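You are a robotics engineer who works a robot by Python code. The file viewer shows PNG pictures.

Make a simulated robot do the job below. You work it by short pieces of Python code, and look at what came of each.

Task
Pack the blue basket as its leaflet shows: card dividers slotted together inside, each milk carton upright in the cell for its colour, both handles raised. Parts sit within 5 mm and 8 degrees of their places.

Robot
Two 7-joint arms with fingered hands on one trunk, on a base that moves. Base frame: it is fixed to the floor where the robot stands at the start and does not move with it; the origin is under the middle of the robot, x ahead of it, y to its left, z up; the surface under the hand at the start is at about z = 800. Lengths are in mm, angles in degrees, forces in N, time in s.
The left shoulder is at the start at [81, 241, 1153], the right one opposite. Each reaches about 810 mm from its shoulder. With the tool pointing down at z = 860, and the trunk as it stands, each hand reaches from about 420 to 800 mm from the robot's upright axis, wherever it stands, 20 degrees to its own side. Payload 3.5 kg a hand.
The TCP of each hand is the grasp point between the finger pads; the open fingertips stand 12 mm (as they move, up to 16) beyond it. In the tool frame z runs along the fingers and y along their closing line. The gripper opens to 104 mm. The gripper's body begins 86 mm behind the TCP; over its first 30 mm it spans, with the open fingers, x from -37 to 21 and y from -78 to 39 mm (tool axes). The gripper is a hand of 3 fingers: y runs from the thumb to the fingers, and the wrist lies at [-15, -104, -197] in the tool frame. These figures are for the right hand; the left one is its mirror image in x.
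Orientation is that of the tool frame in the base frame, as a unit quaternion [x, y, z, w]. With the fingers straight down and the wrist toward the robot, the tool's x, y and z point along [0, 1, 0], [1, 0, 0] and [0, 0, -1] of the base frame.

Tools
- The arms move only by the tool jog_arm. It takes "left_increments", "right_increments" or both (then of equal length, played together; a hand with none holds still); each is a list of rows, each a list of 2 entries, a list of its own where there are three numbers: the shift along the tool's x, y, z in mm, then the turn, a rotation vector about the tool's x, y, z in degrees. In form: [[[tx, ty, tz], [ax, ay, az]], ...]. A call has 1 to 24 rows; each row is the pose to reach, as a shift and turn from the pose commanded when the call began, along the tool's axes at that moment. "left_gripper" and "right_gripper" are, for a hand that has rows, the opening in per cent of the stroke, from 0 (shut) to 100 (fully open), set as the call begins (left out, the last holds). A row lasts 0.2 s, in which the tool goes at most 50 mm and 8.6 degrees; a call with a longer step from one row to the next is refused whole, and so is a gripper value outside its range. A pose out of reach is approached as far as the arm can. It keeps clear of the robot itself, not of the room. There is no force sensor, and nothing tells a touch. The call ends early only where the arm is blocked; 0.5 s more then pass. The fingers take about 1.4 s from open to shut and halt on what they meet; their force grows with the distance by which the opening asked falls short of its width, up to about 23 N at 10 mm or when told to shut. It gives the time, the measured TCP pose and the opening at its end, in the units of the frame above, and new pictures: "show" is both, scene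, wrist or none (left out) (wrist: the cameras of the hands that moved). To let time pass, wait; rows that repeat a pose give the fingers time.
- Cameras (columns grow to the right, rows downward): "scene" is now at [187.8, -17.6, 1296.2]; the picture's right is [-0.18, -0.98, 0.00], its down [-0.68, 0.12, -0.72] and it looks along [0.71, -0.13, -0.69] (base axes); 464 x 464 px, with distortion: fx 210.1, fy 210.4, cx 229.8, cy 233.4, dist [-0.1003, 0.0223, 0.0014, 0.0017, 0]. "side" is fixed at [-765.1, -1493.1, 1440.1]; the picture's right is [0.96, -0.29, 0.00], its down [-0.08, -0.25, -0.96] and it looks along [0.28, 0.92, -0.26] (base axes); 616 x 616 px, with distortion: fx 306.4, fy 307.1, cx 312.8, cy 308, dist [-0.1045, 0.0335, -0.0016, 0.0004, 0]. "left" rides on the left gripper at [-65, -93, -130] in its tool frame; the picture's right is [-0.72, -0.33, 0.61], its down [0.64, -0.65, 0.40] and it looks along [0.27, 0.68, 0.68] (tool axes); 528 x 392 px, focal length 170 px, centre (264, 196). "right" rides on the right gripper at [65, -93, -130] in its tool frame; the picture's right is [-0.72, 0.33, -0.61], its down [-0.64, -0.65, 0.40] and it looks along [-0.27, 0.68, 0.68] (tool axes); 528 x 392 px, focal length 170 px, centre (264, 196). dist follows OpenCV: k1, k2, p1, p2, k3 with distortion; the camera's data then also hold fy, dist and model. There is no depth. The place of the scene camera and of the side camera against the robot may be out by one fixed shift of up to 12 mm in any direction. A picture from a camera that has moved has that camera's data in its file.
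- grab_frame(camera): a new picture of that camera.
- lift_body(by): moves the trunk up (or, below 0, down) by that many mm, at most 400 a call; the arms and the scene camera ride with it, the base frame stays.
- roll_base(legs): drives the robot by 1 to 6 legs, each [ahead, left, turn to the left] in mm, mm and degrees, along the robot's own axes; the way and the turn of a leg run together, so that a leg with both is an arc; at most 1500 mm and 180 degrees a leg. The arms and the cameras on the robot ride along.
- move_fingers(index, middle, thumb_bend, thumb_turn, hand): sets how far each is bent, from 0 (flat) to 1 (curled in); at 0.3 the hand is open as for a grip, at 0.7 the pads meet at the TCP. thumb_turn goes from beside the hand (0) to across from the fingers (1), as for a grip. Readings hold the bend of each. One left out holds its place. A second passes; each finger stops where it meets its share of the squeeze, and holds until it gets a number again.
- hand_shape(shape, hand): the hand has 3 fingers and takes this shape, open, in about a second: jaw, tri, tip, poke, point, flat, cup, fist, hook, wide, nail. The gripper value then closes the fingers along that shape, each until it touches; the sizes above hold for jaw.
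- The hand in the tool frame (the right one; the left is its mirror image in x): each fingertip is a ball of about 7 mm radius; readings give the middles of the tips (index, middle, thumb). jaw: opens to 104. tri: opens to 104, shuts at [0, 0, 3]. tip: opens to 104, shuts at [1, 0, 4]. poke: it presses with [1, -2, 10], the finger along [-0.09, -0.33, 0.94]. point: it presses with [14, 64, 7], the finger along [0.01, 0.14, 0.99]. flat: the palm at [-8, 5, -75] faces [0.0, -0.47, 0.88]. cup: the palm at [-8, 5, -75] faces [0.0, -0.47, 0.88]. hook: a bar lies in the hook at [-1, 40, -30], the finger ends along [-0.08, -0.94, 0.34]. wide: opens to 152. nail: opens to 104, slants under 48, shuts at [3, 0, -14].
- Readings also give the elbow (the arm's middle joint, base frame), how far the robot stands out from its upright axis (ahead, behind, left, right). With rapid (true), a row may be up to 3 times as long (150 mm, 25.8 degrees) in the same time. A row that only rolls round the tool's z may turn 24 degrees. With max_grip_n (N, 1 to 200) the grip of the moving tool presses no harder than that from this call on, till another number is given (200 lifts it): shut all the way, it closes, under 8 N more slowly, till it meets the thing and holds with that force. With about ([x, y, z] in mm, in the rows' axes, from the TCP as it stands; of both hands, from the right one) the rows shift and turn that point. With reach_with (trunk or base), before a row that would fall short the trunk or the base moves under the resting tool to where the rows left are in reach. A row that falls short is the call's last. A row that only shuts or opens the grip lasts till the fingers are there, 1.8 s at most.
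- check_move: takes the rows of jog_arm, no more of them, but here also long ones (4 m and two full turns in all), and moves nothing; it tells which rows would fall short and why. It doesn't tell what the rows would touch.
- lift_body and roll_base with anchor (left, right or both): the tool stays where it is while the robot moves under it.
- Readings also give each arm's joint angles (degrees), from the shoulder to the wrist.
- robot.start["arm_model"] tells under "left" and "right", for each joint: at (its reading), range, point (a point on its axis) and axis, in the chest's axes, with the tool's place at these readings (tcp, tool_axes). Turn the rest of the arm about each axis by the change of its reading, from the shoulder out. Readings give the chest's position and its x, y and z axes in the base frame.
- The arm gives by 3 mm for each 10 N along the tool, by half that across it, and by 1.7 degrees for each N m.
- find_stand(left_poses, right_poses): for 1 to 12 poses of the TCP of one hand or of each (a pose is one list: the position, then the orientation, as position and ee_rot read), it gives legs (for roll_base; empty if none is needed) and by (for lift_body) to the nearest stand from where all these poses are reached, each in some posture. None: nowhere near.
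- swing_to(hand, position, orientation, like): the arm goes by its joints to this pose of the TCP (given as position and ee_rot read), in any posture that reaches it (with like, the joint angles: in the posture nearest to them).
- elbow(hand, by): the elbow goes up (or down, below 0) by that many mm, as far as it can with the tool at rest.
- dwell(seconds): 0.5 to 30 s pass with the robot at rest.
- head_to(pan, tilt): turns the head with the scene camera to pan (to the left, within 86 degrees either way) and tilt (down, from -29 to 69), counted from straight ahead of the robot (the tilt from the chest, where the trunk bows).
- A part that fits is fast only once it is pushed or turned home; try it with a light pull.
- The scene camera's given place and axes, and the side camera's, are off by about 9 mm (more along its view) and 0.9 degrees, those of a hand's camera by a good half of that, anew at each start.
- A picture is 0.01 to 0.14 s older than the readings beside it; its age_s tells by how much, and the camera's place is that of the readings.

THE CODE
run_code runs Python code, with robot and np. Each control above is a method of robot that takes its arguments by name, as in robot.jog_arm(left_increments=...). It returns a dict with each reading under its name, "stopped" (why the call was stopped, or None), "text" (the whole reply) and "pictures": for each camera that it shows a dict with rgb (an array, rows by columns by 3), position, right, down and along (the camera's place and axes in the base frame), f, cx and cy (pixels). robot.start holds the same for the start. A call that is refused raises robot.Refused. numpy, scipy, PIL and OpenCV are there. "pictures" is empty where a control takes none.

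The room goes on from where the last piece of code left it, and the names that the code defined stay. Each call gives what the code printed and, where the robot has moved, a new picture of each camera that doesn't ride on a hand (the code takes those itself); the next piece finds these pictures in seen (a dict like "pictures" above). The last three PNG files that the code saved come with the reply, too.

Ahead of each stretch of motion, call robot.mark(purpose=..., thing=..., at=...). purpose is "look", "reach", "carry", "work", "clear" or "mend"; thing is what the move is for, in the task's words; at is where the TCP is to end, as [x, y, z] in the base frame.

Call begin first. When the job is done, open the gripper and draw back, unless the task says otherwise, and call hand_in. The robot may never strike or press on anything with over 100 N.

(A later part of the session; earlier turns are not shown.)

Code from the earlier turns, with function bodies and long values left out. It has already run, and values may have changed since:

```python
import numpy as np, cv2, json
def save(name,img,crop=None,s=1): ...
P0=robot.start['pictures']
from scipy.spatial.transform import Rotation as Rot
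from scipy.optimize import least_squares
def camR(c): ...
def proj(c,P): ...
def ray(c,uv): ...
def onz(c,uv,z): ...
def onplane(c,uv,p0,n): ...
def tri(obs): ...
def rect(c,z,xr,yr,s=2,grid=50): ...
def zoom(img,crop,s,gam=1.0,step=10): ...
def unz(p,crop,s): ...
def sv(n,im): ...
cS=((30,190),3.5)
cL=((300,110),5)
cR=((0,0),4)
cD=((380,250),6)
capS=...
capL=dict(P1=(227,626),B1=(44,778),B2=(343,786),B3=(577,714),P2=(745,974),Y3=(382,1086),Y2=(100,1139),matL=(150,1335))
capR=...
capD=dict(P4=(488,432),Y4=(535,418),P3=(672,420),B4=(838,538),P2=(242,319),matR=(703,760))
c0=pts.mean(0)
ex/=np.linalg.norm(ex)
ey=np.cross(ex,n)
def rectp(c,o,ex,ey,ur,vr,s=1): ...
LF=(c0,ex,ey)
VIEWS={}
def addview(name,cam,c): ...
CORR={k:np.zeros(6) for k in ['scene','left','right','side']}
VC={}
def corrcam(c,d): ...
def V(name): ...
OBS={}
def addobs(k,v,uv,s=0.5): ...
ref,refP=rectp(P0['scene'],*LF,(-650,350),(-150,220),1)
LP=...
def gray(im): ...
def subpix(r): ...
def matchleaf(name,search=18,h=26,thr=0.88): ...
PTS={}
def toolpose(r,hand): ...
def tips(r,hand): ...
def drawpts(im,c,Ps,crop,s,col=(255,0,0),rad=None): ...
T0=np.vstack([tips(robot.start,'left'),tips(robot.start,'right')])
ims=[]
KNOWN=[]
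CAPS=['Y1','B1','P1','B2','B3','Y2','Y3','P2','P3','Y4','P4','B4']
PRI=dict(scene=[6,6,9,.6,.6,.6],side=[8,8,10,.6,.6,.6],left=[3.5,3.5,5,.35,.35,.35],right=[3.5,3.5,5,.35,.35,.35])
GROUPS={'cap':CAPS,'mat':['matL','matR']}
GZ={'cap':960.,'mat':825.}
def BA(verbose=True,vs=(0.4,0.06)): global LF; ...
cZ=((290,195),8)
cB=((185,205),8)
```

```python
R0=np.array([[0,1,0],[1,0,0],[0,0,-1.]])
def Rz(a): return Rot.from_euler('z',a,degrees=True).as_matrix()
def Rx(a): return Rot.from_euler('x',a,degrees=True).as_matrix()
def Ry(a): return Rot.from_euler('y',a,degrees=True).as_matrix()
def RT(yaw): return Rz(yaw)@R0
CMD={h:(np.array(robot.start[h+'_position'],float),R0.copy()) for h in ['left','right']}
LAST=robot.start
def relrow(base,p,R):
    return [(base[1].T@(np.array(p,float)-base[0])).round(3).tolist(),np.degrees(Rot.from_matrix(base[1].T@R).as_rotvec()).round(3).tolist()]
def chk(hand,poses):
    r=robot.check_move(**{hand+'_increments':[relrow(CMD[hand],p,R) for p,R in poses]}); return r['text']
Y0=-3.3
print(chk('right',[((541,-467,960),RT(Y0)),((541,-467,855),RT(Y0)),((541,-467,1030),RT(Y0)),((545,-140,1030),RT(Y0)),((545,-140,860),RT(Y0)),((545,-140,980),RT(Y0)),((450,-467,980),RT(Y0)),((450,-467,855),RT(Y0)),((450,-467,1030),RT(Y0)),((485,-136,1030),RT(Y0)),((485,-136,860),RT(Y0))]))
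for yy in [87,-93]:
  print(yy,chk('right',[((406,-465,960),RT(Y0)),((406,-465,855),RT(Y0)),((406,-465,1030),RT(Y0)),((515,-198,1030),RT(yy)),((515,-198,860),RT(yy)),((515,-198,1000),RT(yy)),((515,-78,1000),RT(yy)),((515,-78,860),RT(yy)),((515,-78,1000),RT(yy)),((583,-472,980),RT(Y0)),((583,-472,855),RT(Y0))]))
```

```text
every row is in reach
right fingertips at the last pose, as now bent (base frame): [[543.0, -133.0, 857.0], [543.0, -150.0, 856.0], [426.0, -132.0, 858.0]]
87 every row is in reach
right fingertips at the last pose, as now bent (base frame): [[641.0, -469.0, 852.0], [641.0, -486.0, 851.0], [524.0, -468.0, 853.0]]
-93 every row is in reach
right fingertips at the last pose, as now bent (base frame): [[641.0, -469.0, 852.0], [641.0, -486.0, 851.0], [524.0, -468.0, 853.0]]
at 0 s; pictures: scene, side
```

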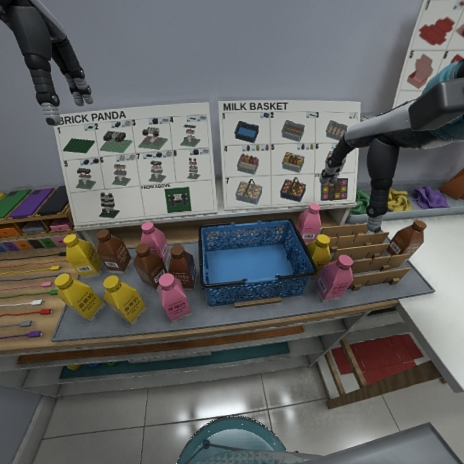

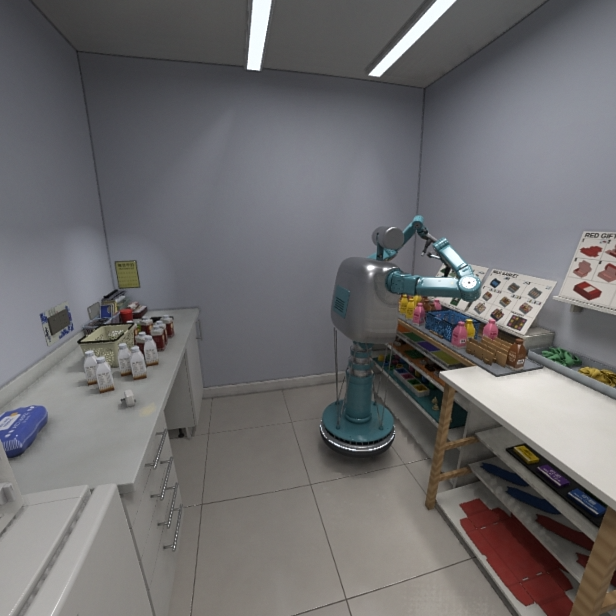

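```python
from scipy.spatial.transform import Slerp
def mkpath(start,wps,v=45,w=7.5,blend=40,ease=True,vend=None):
    Ps=[np.array(start[0],float)]+[np.array(p,float) for p,R in wps]; Rs=[start[1]]+[R for p,R in wps]
    rots=Rot.from_matrix(np.array(Rs))
    seg=[max(np.linalg.norm(Ps[i+1]-Ps[i]),np.degrees((rots[i].inv()*rots[i+1]).magnitude())*v/w,1e-3) for i in range(len(wps))]
    S=np.concatenate([[0],np.cumsum(seg)]); sl=Slerp(S,rots)
    def lin(s): return np.array([np.interp(s,S,[p[k] for p in Ps]) for k in range(3)])
    def at(s):
        for i in range(1,len(S)-1):
            b=min(blend,seg[i-1]/2,seg[i]/2)
            if abs(s-S[i])<b:
                t=(s-S[i]+b)/(2*b); A=lin(S[i]-b); B=Ps[i]; C=lin(S[i]+b)
                return (1-t)**2*A+2*t*(1-t)*B+t*t*C
        return lin(s)
    L=S[-1]; n=1
    while True:
        k=np.arange(n); wt=np.minimum(1,np.minimum((k+1)/2.5,(n-k)/3.0)) if ease else np.ones(n)
        st=wt/wt.sum()*L
        if st.max()<=v: break
        n+=1
    ss=np.minimum(np.cumsum(st),L)
    return [(at(s),sl(s).as_matrix()) for s in ss]
def yawof(R): return np.degrees(np.arctan2(R[1,1],R[0,1]))
def report(r,hands):
    for h in hands:
        p,R=toolpose(r,h); e=np.degrees(Rot.from_matrix(R@CMD[h][1].T).as_rotvec())
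        print(h,'pos',p,'err',(p-CMD[h][0]).round(1),e.round(2),'yaw %.2f'%yawof(R),'gap',r[h+'_finger_gap'],'tips',r[h+'_fingertips'],'\n   q',r[h+'_joint angles'],'elbow',r[h+'_elbow'])
    print('t',r['clock'],'stopped',r['stopped'],'chest',r['chest position'],'base',r['robot x, y, heading'])
def play(paths,grips={},**kw):
    global LAST
    n=max(len(p) for p in paths.values())
    for h in paths: paths[h]=list(paths[h])+[paths[h][-1]]*(n-len(paths[h]))
    for i0 in range(0,n,24):
        a=dict(kw)
        for h in paths:
            a[h+'_increments']=[relrow(CMD[h],p,R) for p,R in paths[h][i0:i0+24]]
            if i0==0 and grips.get(h) is not None: a[h+'_gripper']=grips[h]
        r=robot.jog_arm(**a); LAST=r
        for h in paths: CMD[h]=tuple(np.array(x,float) for x in paths[h][i0:i0+24][-1])
        if r['stopped']:
            print('STOPPED',r['text']); break
    report(r,paths); return r
def go(hand,wps,grip=None,v=45,w=7.5,blend=40,hold=0,**kw):
    path=mkpath(CMD[hand],wps,v,w,blend); path+= [path[-1]]*hold
    return play({hand:path},{hand:grip},**kw)
def grip(hand,g,**kw): return play({hand:[CMD[hand]]},{hand:g},**kw)
RD={}
def snap(tag,cams=('scene','right','left')):
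    RD[tag]=LAST
    for c in cams: addview(c+tag,c,robot.grab_frame(camera=c)['pictures'][c])
robot.mark(purpose='reach',thing='long card divider',at=[542,-448,853])
r=go('right',[((535,-440,985),RT(Y0)),((542,-448,915),RT(Y0))],grip=28)
print(r['text'])
snap('1',('scene','right','side'))
sv('a.png',zoom(VIEWS['right1']['rgb'],(0,0,528,392),3,0.7,20))
sv('b.png',zoom(VIEWS['scene1']['rgb'],(280,90,440,310),6,0.7))
```

```text
right pos [ 541.7 -451.1  915. ] err [-0.3 -3.1 -0. ] [0.   0.16 0.14] yaw -3.16 gap 28.0 tips [[6.3, 21.9, 4.1], [-11.2, 21.8, 4.0], [0.4, -21.9, 3.2]] 
   q [65.4, 77.1, -56.9, 99.3, 66.4, -57.0, 27.9] elbow [164.5, -527.5, 1114.4]
t 2.5 stopped None chest [62.6, -0.1, 1156.3] base [3.6, -0.2, -0.0]
clock: 2.5
left_position: [541.8, 147.9, 1240.2]
left_ee_rot: [0.707, 0.707, 0.0, 0.0]
left_finger_gap: 103.8
left_shape: jaw
left_bend: [0.3, 0.3, 0.3, 0.97]
left_fingertips: [[-6.1, 58.3, 3.6], [11.3, 59.2, 4.3], [-0.5, -59.0, 1.3]]
left_joint angles: [113.9, 23.8, -51.5, 86.3, 64.8, -115.2, 49.6]
left_elbow: [354.8, 343.1, 1239.5]
right_position: [541.7, -451.1, 915.0]
right_ee_rot: [0.726, 0.687, -0.001, -0.001]
right_finger_gap: 28.0
right_shape: jaw
right_bend: [0.59, 0.59, 0.6, 1.0]
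right_fingertips: [[6.3, 21.9, 4.1], [-11.2, 21.8, 4.0], [0.4, -21.9, 3.2]]
right_joint angles: [65.4, 77.1, -56.9, 99.3, 66.4, -57.0, 27.9]
right_elbow: [164.5, -527.5, 1114.4]
right joints allow a turn about the tool's z of: [160.0, -100.0]
trunk travel left (down, up): [-250.0, 504.0]
robot x, y, heading: [3.6, -0.2, -0.0]
stands out: [618.0, 240.0, 419.0, 593.0]
chest position: [62.6, -0.1, 1156.3]
chest axes: [[0.9852, 0.0, -0.1715], [0.0, 1.0, 0.0001], [0.1715, -0.0001, 0.9852]]
head pan, tilt: [-10.1, 43.9]
at 2 s; pictures: scene, side, a.png, b.png
```

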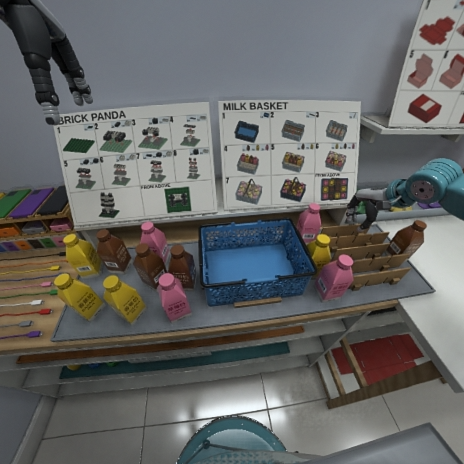

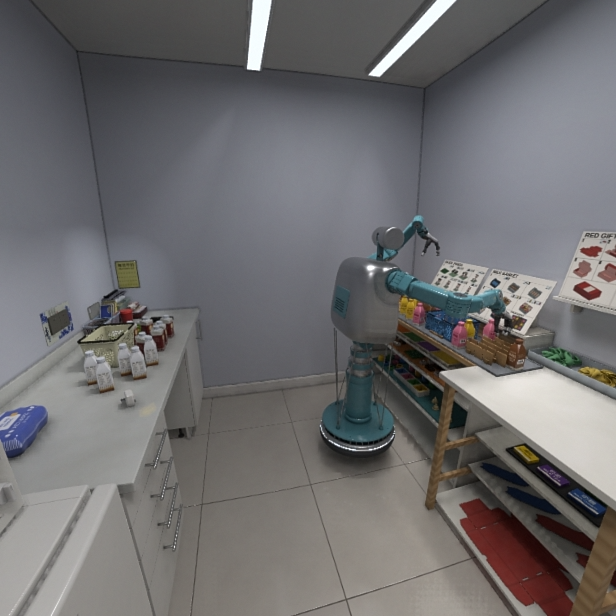

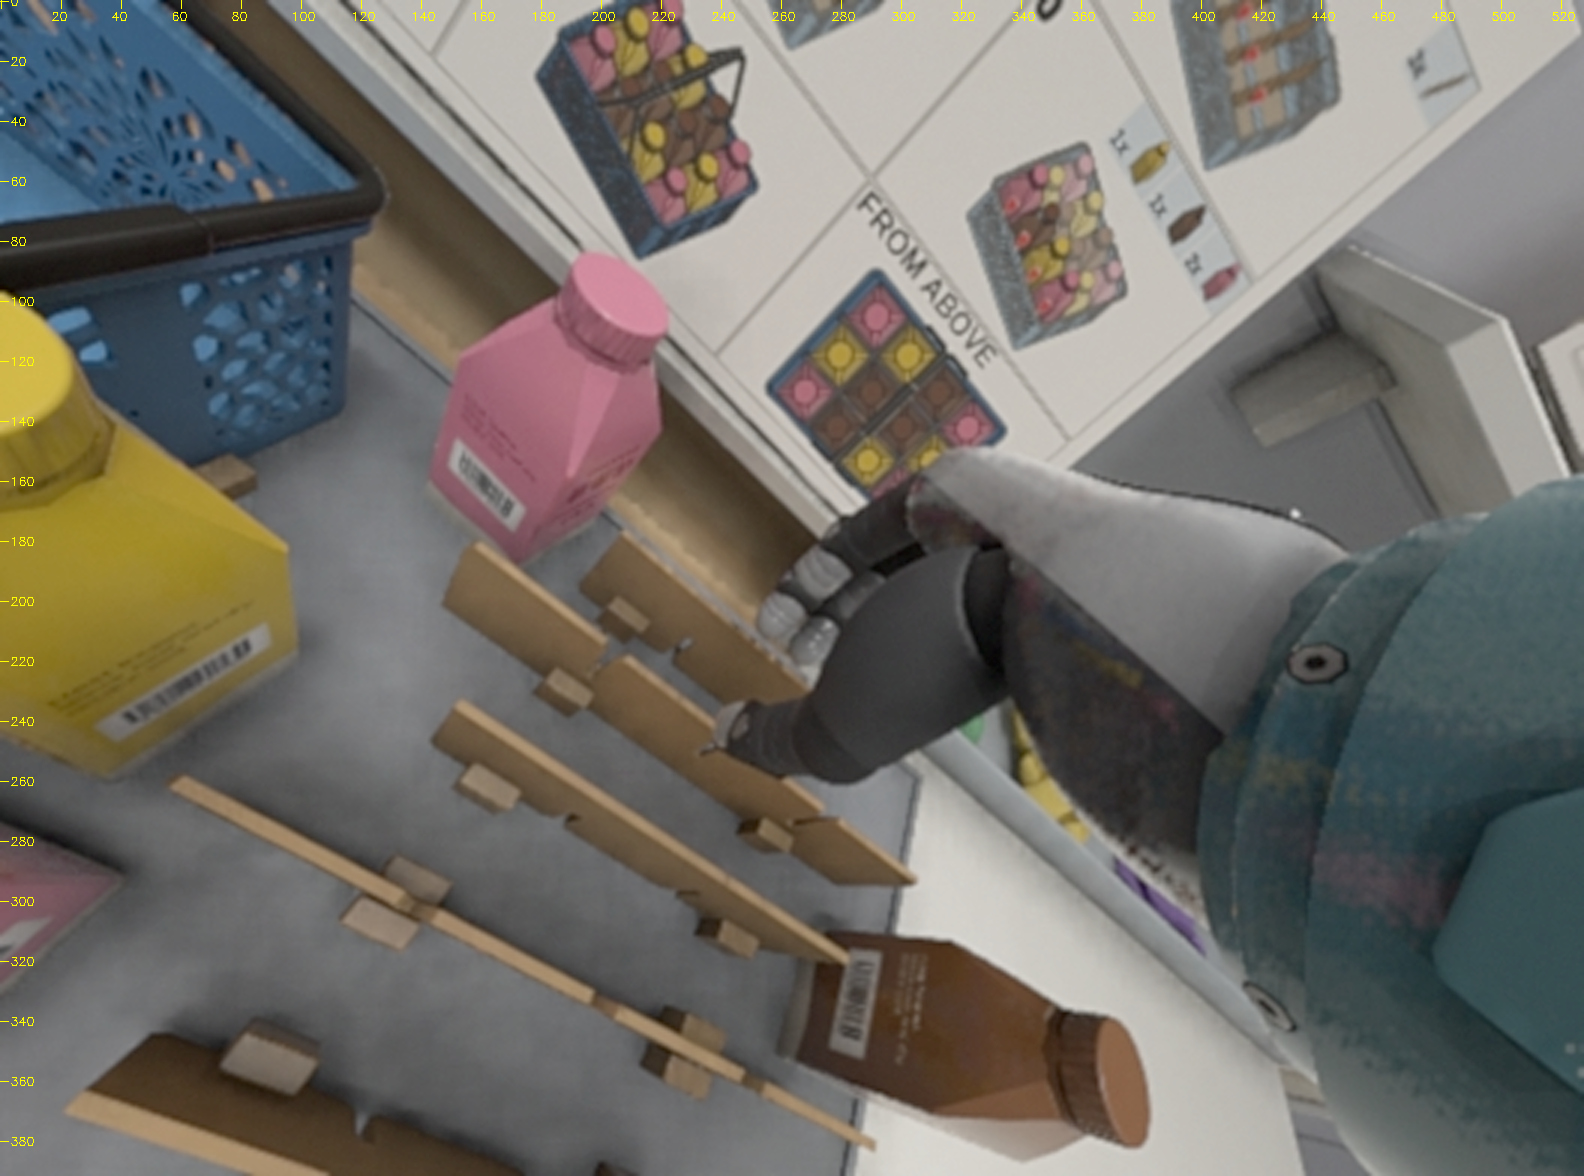

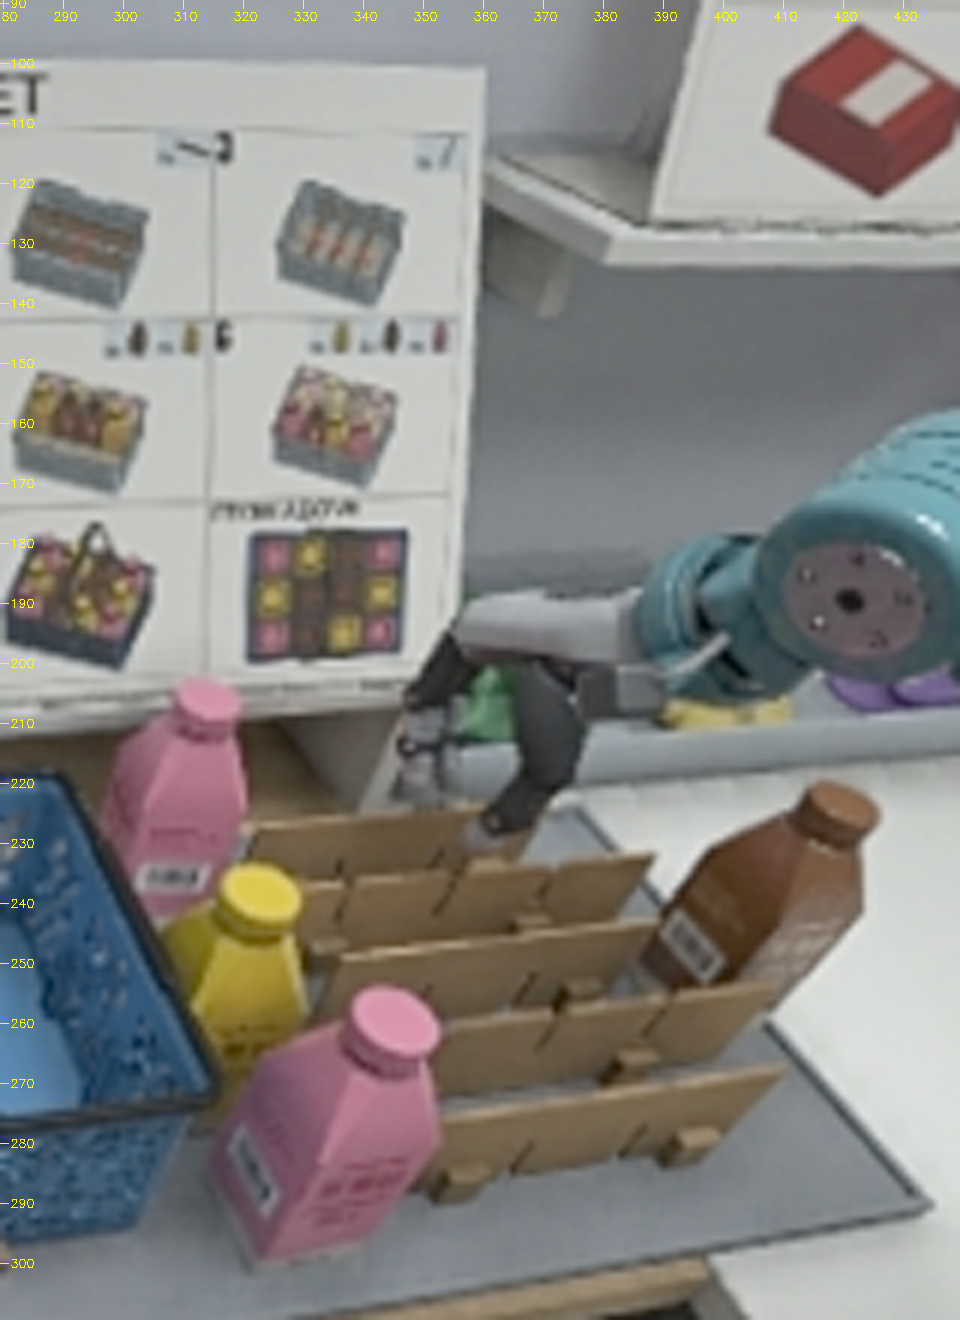

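```python
CAMT={h:(R0.T@(np.array(P0[h]['position'])-np.array(robot.start[h+'_position'])), camR(P0[h])@R0) for h in ['left','right']}
print(CAMT)
def toolfromcam(c):
    t,M=CAMT[c['cam']]; R=camR(c).T@M; u,s,vt=np.linalg.svd(R); R=u@vt; return np.array(c['position'])-R@t,R
print(toolfromcam(VIEWS['right1']),VIEWS['scene1']['position'])
# new leaflet reference from the unoccluded scene picture
LF0=(c0,ex,ey)
ref,refP=rectp(P0['scene']|{'rgb':VIEWS['scene1']['rgb'],'position':VIEWS['scene1']['position'],'right':VIEWS['scene1']['right'],'down':VIEWS['scene1']['down'],'along':VIEWS['scene1']['along']},*LF0,(-650,350),(-150,220),1)
cs1=V('scene1')
ref,refP=rectp(cs1,*LF,(-650,350),(-150,230),1)
sv('a.png',ref)
print(LF)
sv('b.png',zoom(VIEWS['right1']['rgb'],(130,160,320,340),7,0.7))
sv('c.png',zoom(VIEWS['right1']['rgb'],(10,250,310,392),5,0.7))
```

```text
{'left': (array([ -65.5,  -92.8, -130. ]), array([[-0.7194, -0.3259,  0.6133],
       [ 0.6403, -0.6533,  0.404 ],
       [ 0.2691,  0.6833,  0.6788]])), 'right': (array([  66. ,  -93.1, -129.9]), array([[-0.7197,  0.3261, -0.6129],
       [-0.6399, -0.6539,  0.4036],
       [-0.2691,  0.6827,  0.6794]]))}
(array([ 541.05805859, -451.12751973,  915.30036184]), array([[ 0.05243861,  0.99862225, -0.00194553],
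       [ 0.99862349, -0.05244072, -0.00104802],
       [-0.00114861, -0.0018879 , -0.99999756]])) [ 188.1  -17.7 1295.6]
(array([ 746.62325369, -135.80942538, 1060.10831714]), array([-0.05620191, -0.99841942,  0.        ]), array([-0.49858412,  0.02806574, -0.86638686]))
at 2 s; pictures: a.png, b.png, c.png
```

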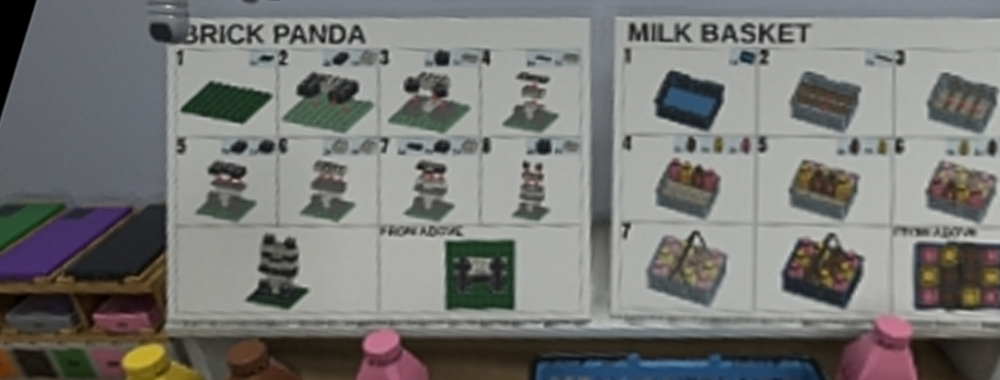

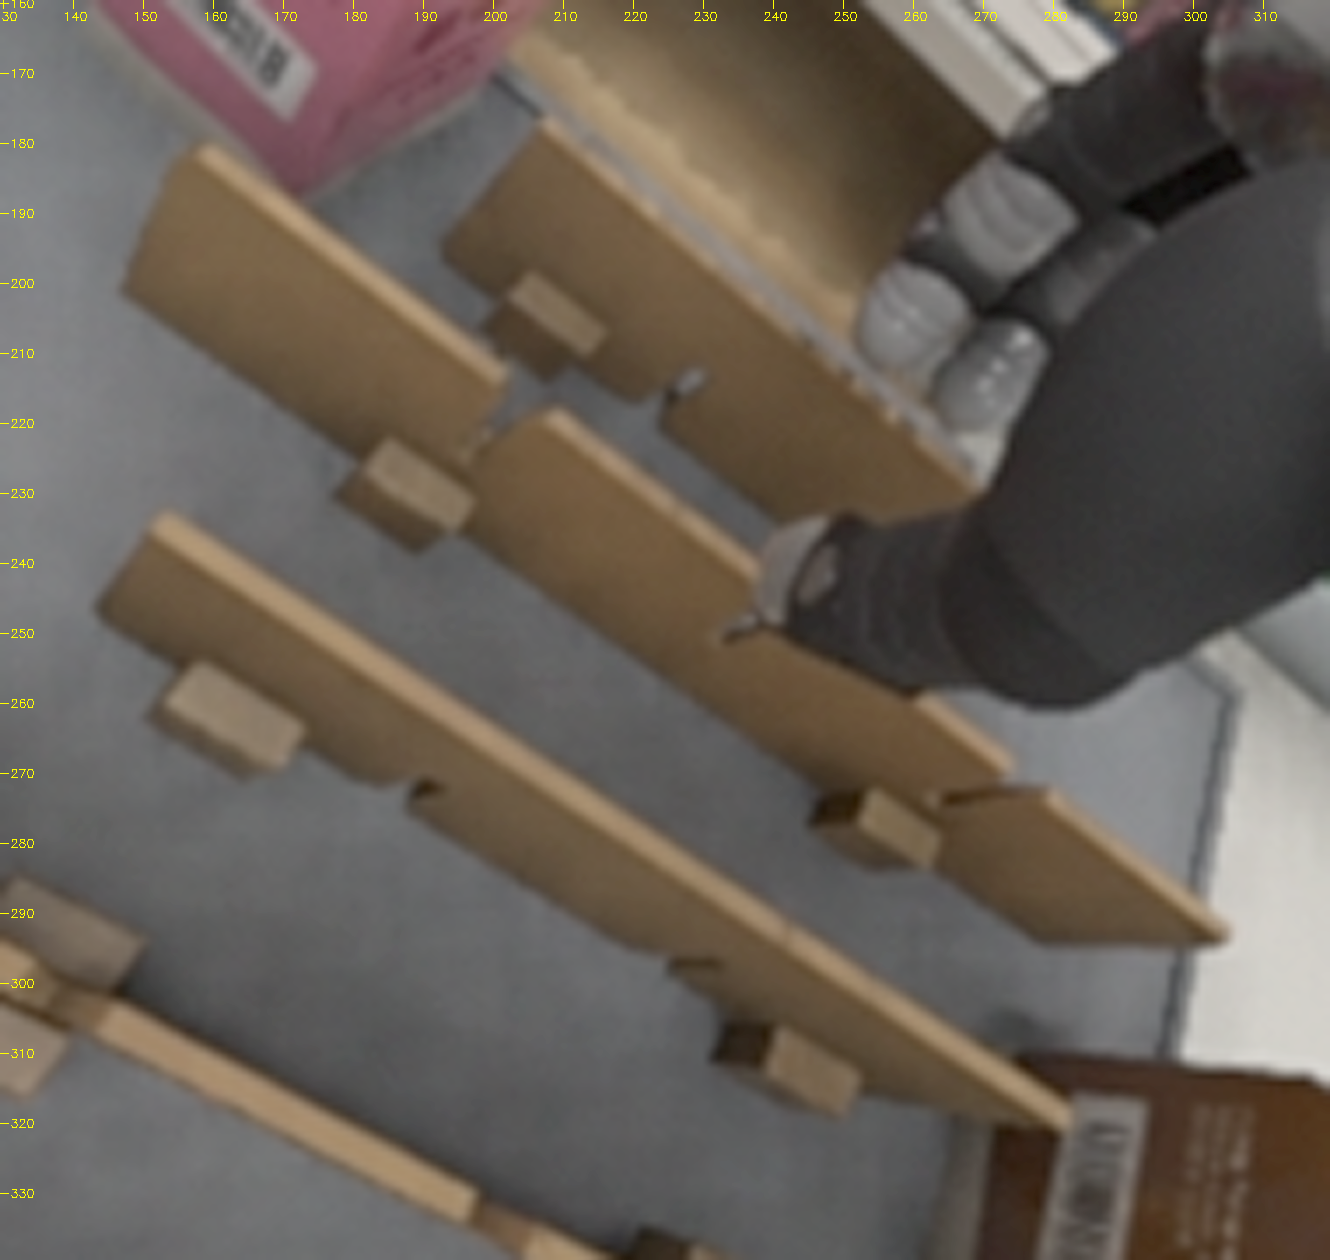

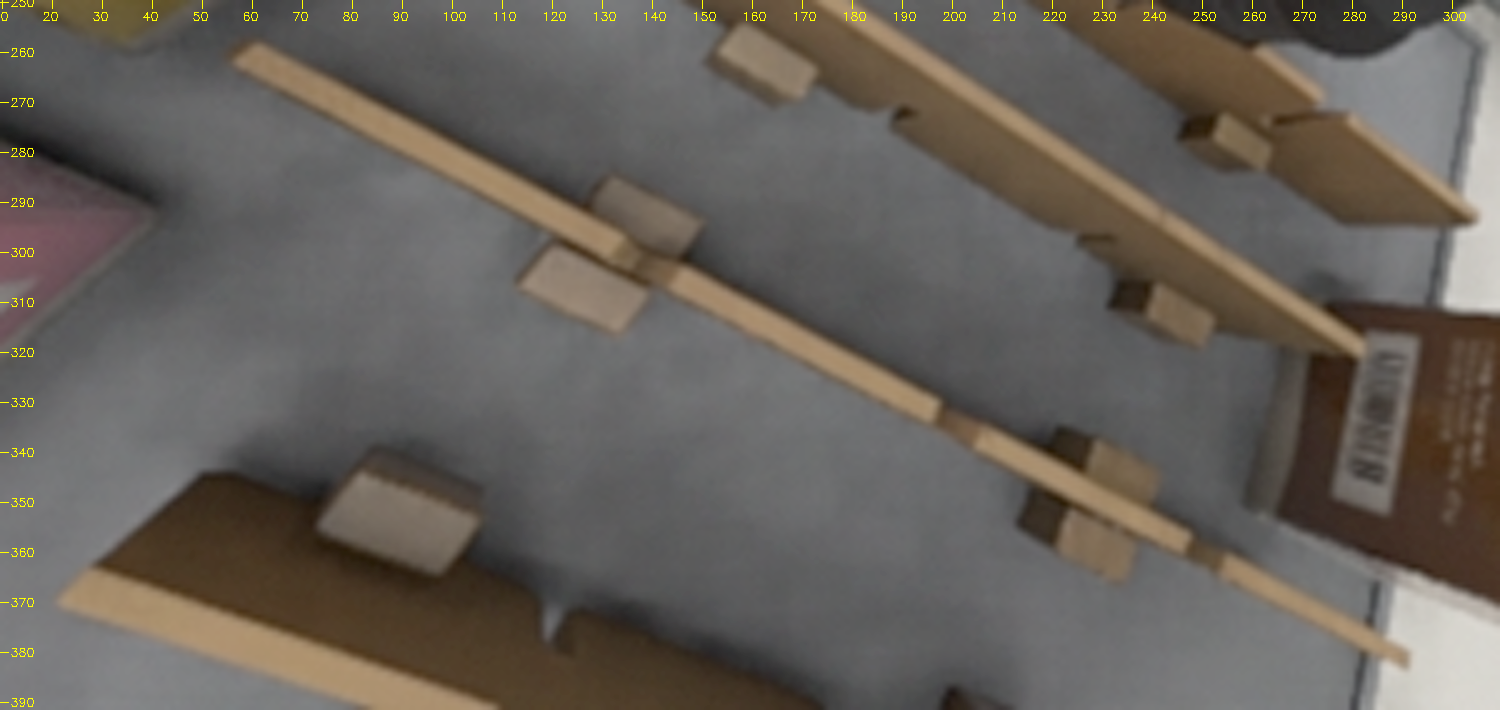

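```python
ref,refP=rectp(cs1,*LF,(-650,450),(-150,230),1)
LP=[(228,100),(330,100),(430,100),(530,100),(228,190),(330,190),(428,190),(530,190),(275,268),(480,275),(420,235),(688,98),(823,98),(958,98),(688,188),(823,188),(958,188),(686,270),(823,268),(952,272),(655,40),(715,40),(780,40),(330,40),(270,40),(725,148),(865,148),(1000,148),(750,62),(890,62),(1010,62),(930,232)]
for k in list(OBS):
    if k[0]=='L': OBS.pop(k); PTS.pop(k,None)
for i,(u,v) in enumerate(LP): addobs('L%d'%i,'scene1',proj(cs1,refP[v,u]),0.25); PTS['L%d'%i]=refP[v,u].copy()
for nm in ['left0','right0','side0','scene0','right1','side1']: print(nm,matchleaf(nm,thr=0.9))
b7=((130,160),7); c5=((10,250),5); a3=((0,0),3); s6=((280,90),6)
for k,p in dict(D4l=(203,148),D4r=(1228,933),D4s1=(528,396),D4s3=(1031,782),D5l=(543,122),D3l=(160,520),D3r=(1070,1120),matFR=(1240,695)).items(): addobs(k,'right1',unz(p,*b7),0.3)
for k,p in dict(D2l=(243,52),D2r=(1408,660),D2s1=(647,258),D2s2=(958,425),D2s3=(1205,555),D1l=(75,585)).items(): addobs(k,'right1',unz(p,*c5),0.3)
for k,p in dict(P3=(617,291),B4=(1123,1082)).items(): addobs(k,'right1',unz(p,*a3),0.5)
for k,p in dict(D1r=(968,580),D2r=(955,472),D3r=(800,388),D4r=(793,300),D3l=(375,437),D5l=(258,262),D2s2=(660,508),D2s3=(810,487),D4s1=(382,338),D4s2=(523,320),D4s3=(652,312)).items(): addobs(k,'scene0',unz(p,*cZ),0.6)
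for k,p in dict(D1r=(1143,1295),D2r=(1187,1245),D3r=(1176,1158),D4r=(1212,1124)).items(): addobs(k,'right0',unz(p,*cR),0.5)
addobs('matFR','right0',unz((1222,1060),*cR),0.7); addobs('matFR','scene1',unz((580,808),*s6),0.6)
GROUPS['div']=[k for k in OBS if k[0]=='D']; GZ['div']=865.; GROUPS['mat'].append('matFR')
BA()
T1=tips(RD['1'],'right')
crop=(220,180,300,260); a=drawpts(zoom(VIEWS['right1']['rgb'],crop,10,0.7),V('right1'),T1,crop,10,rad=7)
crop=(335,200,375,240); b=drawpts(zoom(VIEWS['scene1']['rgb'],crop,20,0.7),V('scene1'),T1,crop,20,rad=7)
sv('a.png',np.hstack([a,b]))
```

```text
left0 15
right0 14
side0 13
scene0 28
right1 5
side1 10
  known scene0 [-0.4  0.5]
  known scene0 [-0.8  0.3]
  known scene0 [-0.6 -0.1]
  known scene0 [0.4 1.3]
  known scene0 [0.  1.3]
  known scene0 [ 0.2 -1.1]
  known left0 [0.2 0. ]
  known left0 [ 0.2 -0.2]
  known left0 [-1.7 -3.7]
  known right0 [0. 1.]
  known right0 [0.4 1.9]
  known right0 [0.7 0.7]
scene [ 4.64  3.88 -7.2  -0.27  0.04  0.51] sd [1.33 1.24 0.91 0.17 0.14 0.12]
left [-3.95  6.39  9.02  0.86  0.04  0.51] sd [1.1  1.29 1.15 0.21 0.17 0.13]
right [ 3.28  3.11 -3.47 -0.25  0.56 -0.46] sd [0.96 0.95 1.24 0.14 0.15 0.13]
side [ 5.89  4.33  4.34 -0.49  0.2   0.07] sd [6.43 6.23 5.99 0.15 0.2  0.24]
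scene0 0.23 [('D4s3', array([ 1.2, -0.2]))] [-0.09  0.06 -0.18 -0.    0.01  0.01]
right0 0.21 [] [ 0.15 -0.01 -0.24 -0.    0.04 -0.04]
left0 0.29 [('B1', array([ 0.4, -1.2]))] [-0.04  0.05  0.04  0.01  0.    0.01]
side0 0.23 [] [ 0.02  0.01 -0.01 -0.   -0.   -0.01]
scene1 0.08 [] [ 0.11 -0.04  0.17  0.   -0.01 -0.01]
right1 0.04 [] [-0.11  0.04  0.21 -0.   -0.03  0.03]
side1 0.25 [('L0', array([0.9, 0.2]))] [-0.   -0.    0.02 -0.    0.    0.01]
{'cap': np.float64(944.7958226342485), 'mat': np.float64(802.8295153581294), 'div': np.float64(866.149401468225)} [1.3 2.3 1.8] leaf n [-0.8664  0.0537  0.4965] yaw -3.5439252666224212
Y1 [595.3 314.7 944.8] [2.8 2.3 1.4]
B1 [599.1 230.6 944.7] [2.  1.5 1.4]
P1 [606.1 118.6 944.8] [1.8 1.1 1.4]
B2 [528.8 123.2 944.8] [1.5 1.1 1.4]
B3 [509.7  42.4 944.8] [1.4 0.9 1.4]
Y2 [470.4 287.5 944.8] [1.6 1.6 1.4]
Y3 [447.4 178.3 944.8] [1.5 1.3 1.4]
P2 [433.1  64.9 944.9] [1.3 0.9 1.4]
P3 [ 599.9 -337.8  944.8] [1.6 0.9 1.3]
Y4 [ 478.2 -300.5  944.8] [1.5 1.3 1.4]
P4 [ 408.8 -317.2  944.8] [1.6 1.6 1.4]
B4 [ 478.1 -600.3  944.8] [1.4 2.1 1.4]
matL [404.9 372.1 802.8] [2.1 2.3 2.3]
matR [ 346.6 -632.   802.8] [1.7 2.4 2.2]
D4l [ 545.8 -349.6  866.1] [1.4 1.  1.8]
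D4r [ 531.6 -586.3  866.1] [1.6 2.  1.8]
D4s1 [ 542.4 -409.5  866.1] [1.4 1.  1.8]
D4s3 [ 535.2 -528.1  866.1] [1.5 1.6 1.8]
D5l [ 588.5 -384.2  866.1] [1.7 1.  1.8]
D3l [ 498.7 -379.3  866.2] [1.2 1.  1.8]
D3r [ 488.6 -553.6  866.1] [1.4 1.8 1.8]
matFR [ 627.  -649.8  802.8] [2.3 2.7 2.3]
D2l [ 455.2 -344.6  866.1] [1.1 1.  1.8]
D2r [ 441.4 -581.6  866.1] [1.4 2.  1.8]
D2s1 [ 452.2 -404.2  866.1] [1.2 1.  1.8]
D2s2 [ 448.3 -463.9  866.2] [1.2 1.3 1.8]
D2s3 [ 444.7 -522.7  866.2] [1.3 1.6 1.8]
D1l [ 408.2 -374.3  866.1] [1.2 1.  1.8]
D1r [ 399.6 -549.8  866.2] [1.7 2.2 1.8]
D4s2 [ 541.1 -469.5  866.1] [2.8 2.9 1.8]
at 2 s; pictures: a.png
```

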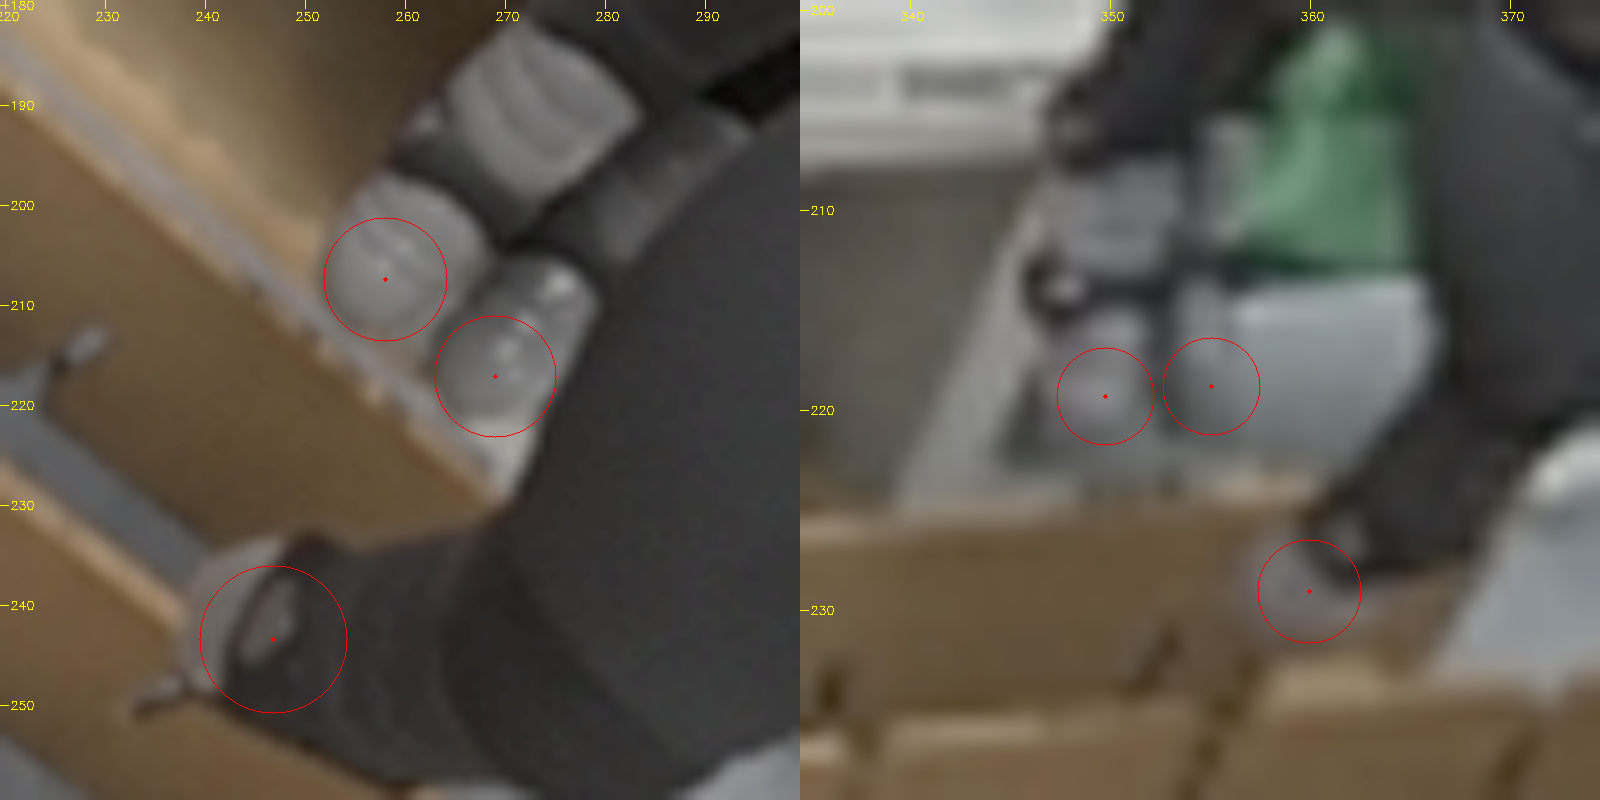

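```python
KNOWN+= [('right1',T1[0],np.array([258.2,206.6]),1.0),('right1',T1[1],np.array([269.0,215.7]),1.0),('right1',T1[2],np.array([245.5,241.5]),1.5),('scene1',T1[2],np.array([359.3,228.8]),0.7)]
Y0=-3.4
r=go('right',[((540.2,-445,854),RT(Y0))],grip=18,v=25)
snap('2',('scene','right'))
sv('a.png',zoom(VIEWS['right2']['rgb'],(130,130,350,340),6,0.7))
```

```text
right pos [ 540.  -445.3  854.5] err [-0.2 -0.3  0.5] [0.   0.16 0.24] yaw -3.16 gap 18.7 tips [[5.8, 17.0, 3.4], [-11.9, 17.2, 4.9], [-0.1, -17.2, 3.2]] 
   q [58.8, 75.0, -59.5, 97.7, 60.3, -49.1, 31.9] elbow [172.8, -525.4, 1095.5]
t 3.6 stopped None chest [62.5, -0.0, 1156.3] base [3.6, -0.2, -0.0]
at 4 s; pictures: scene, side, a.png
```

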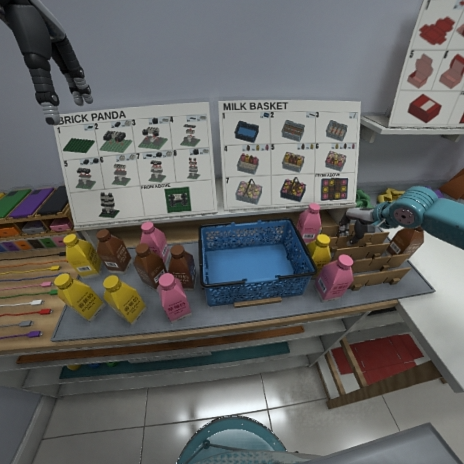

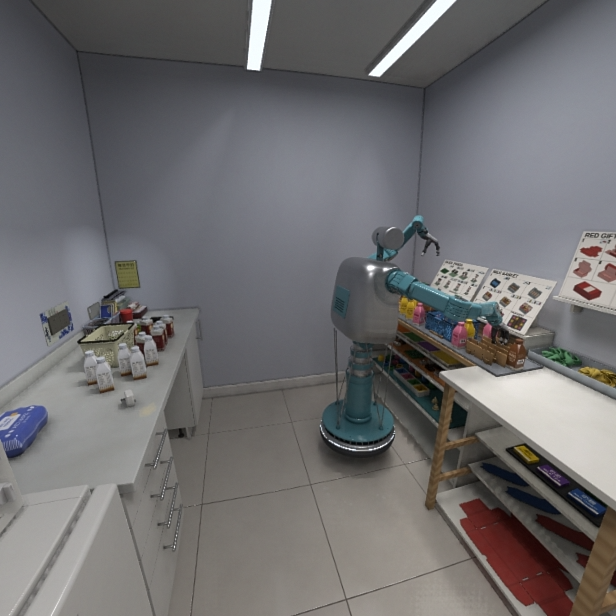

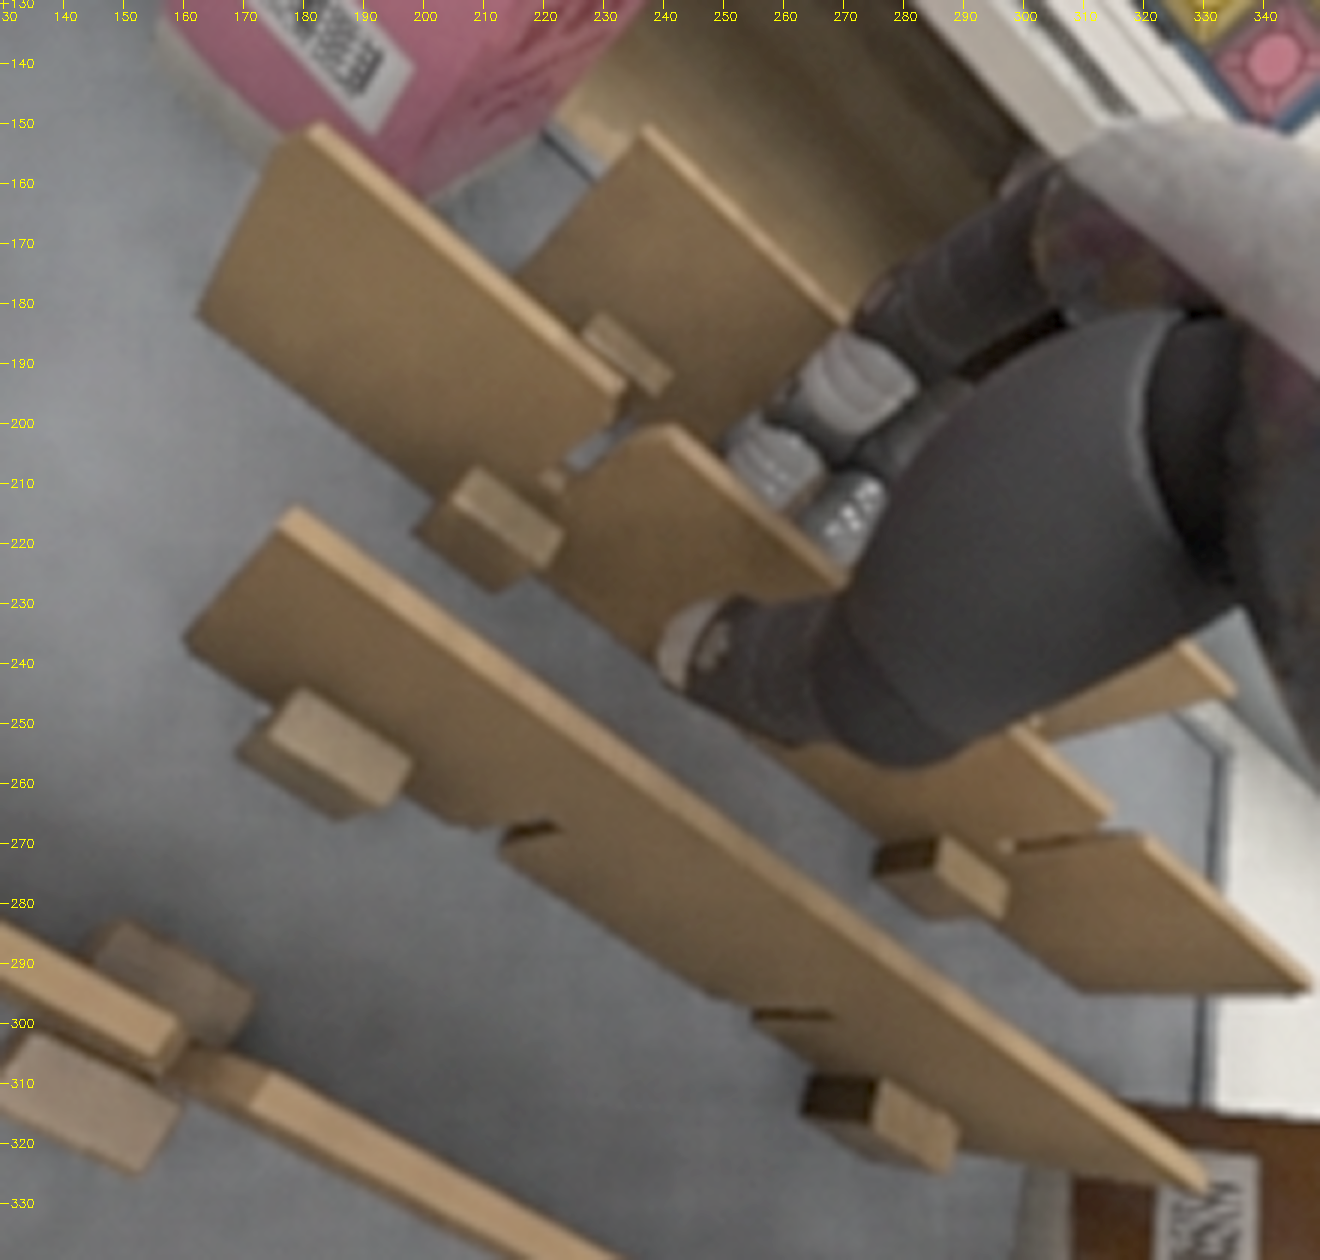

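```python
r=grip('right',0)
snap('3',('right',))
sv('a.png',zoom(VIEWS['right3']['rgb'],(130,130,350,340),6,0.7))
```

```text
right pos [ 540.2 -445.3  854.3] err [ 0.  -0.3  0.3] [-0.16  0.    0.24] yaw -3.16 gap 0.2 tips [[5.2, 5.2, 4.8], [-10.7, 7.2, 3.0], [-0.4, -7.5, 2.0]] 
   q [58.8, 75.0, -59.5, 97.6, 60.2, -49.1, 31.9] elbow [172.8, -525.4, 1095.5]
t 5.3 stopped None chest [62.6, 0.1, 1156.3] base [3.6, -0.2, -0.0]
at 5 s; pictures: scene, side, a.png
```

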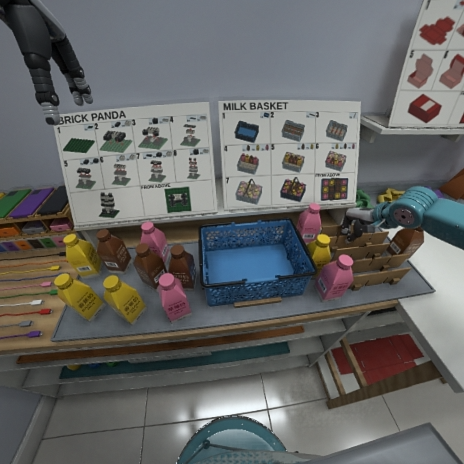

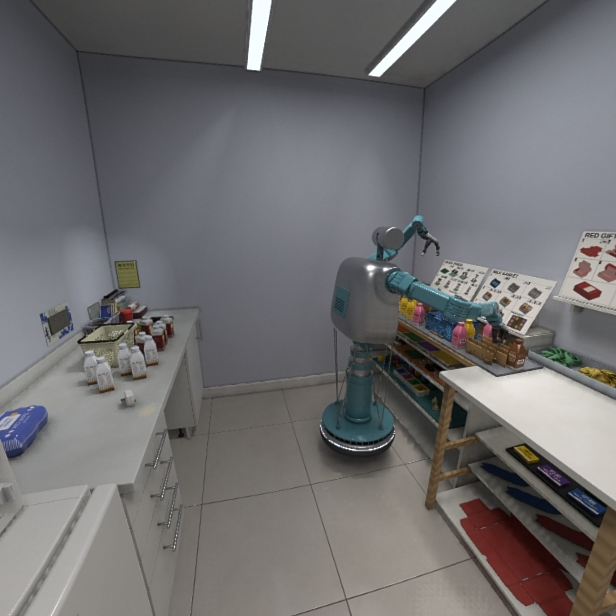

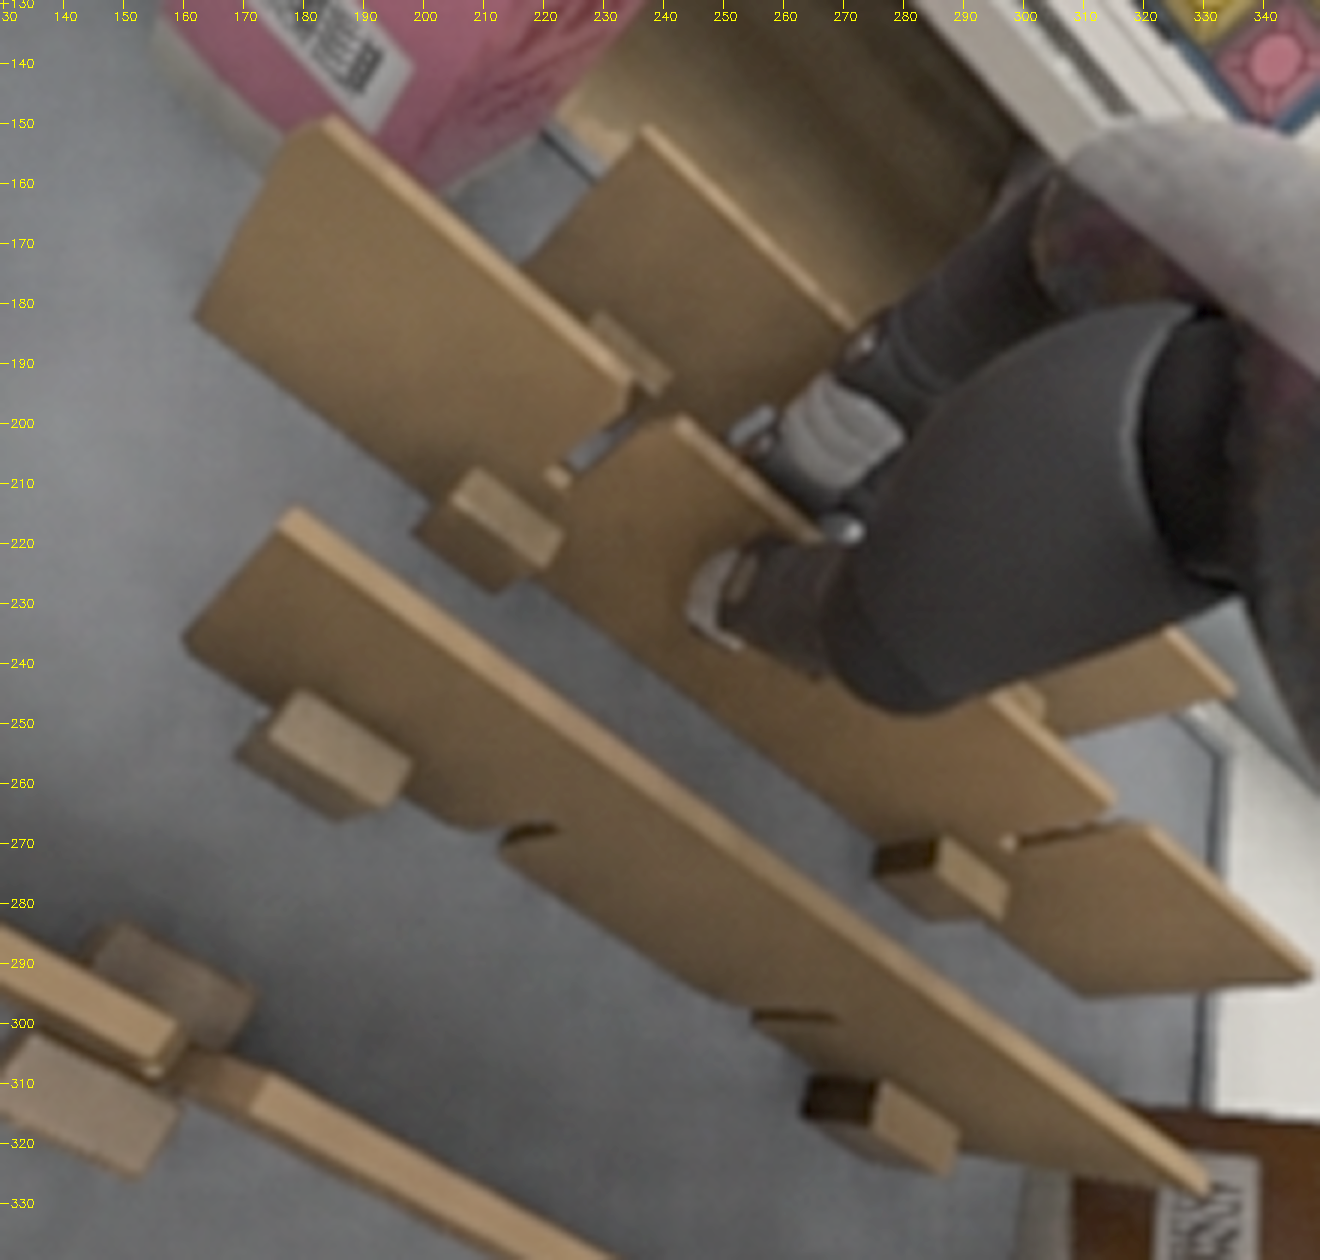

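```python
robot.mark(purpose='carry',thing='long card divider',at=[545,-118,860])
r=go('right',[((540.2,-445,1025),RT(Y0))],v=30)
snap('4',('scene','right','left','side'))
sv('a.png',zoom(VIEWS['right4']['rgb'],(130,130,380,340),5,0.7))
sv('b.png',zoom(VIEWS['scene4']['rgb'],(290,130,430,250),8,0.7))
```

```text
right pos [ 540.4 -444.9 1027.2] err [0.2 0.1 2.2] [ 0.    0.16 -0.09] yaw -3.49 gap 0.2 tips [[5.2, 5.2, 4.8], [-10.7, 7.2, 3.0], [-0.4, -7.5, 2.0]] 
   q [78.2, 74.7, -50.2, 99.1, 71.9, -75.9, 24.7] elbow [180.6, -526.6, 1131.7]
t 7.3 stopped None chest [61.5, -0.4, 1156.6] base [3.6, -0.2, -0.0]
at 7 s; pictures: scene, side, a.png, b.png
```

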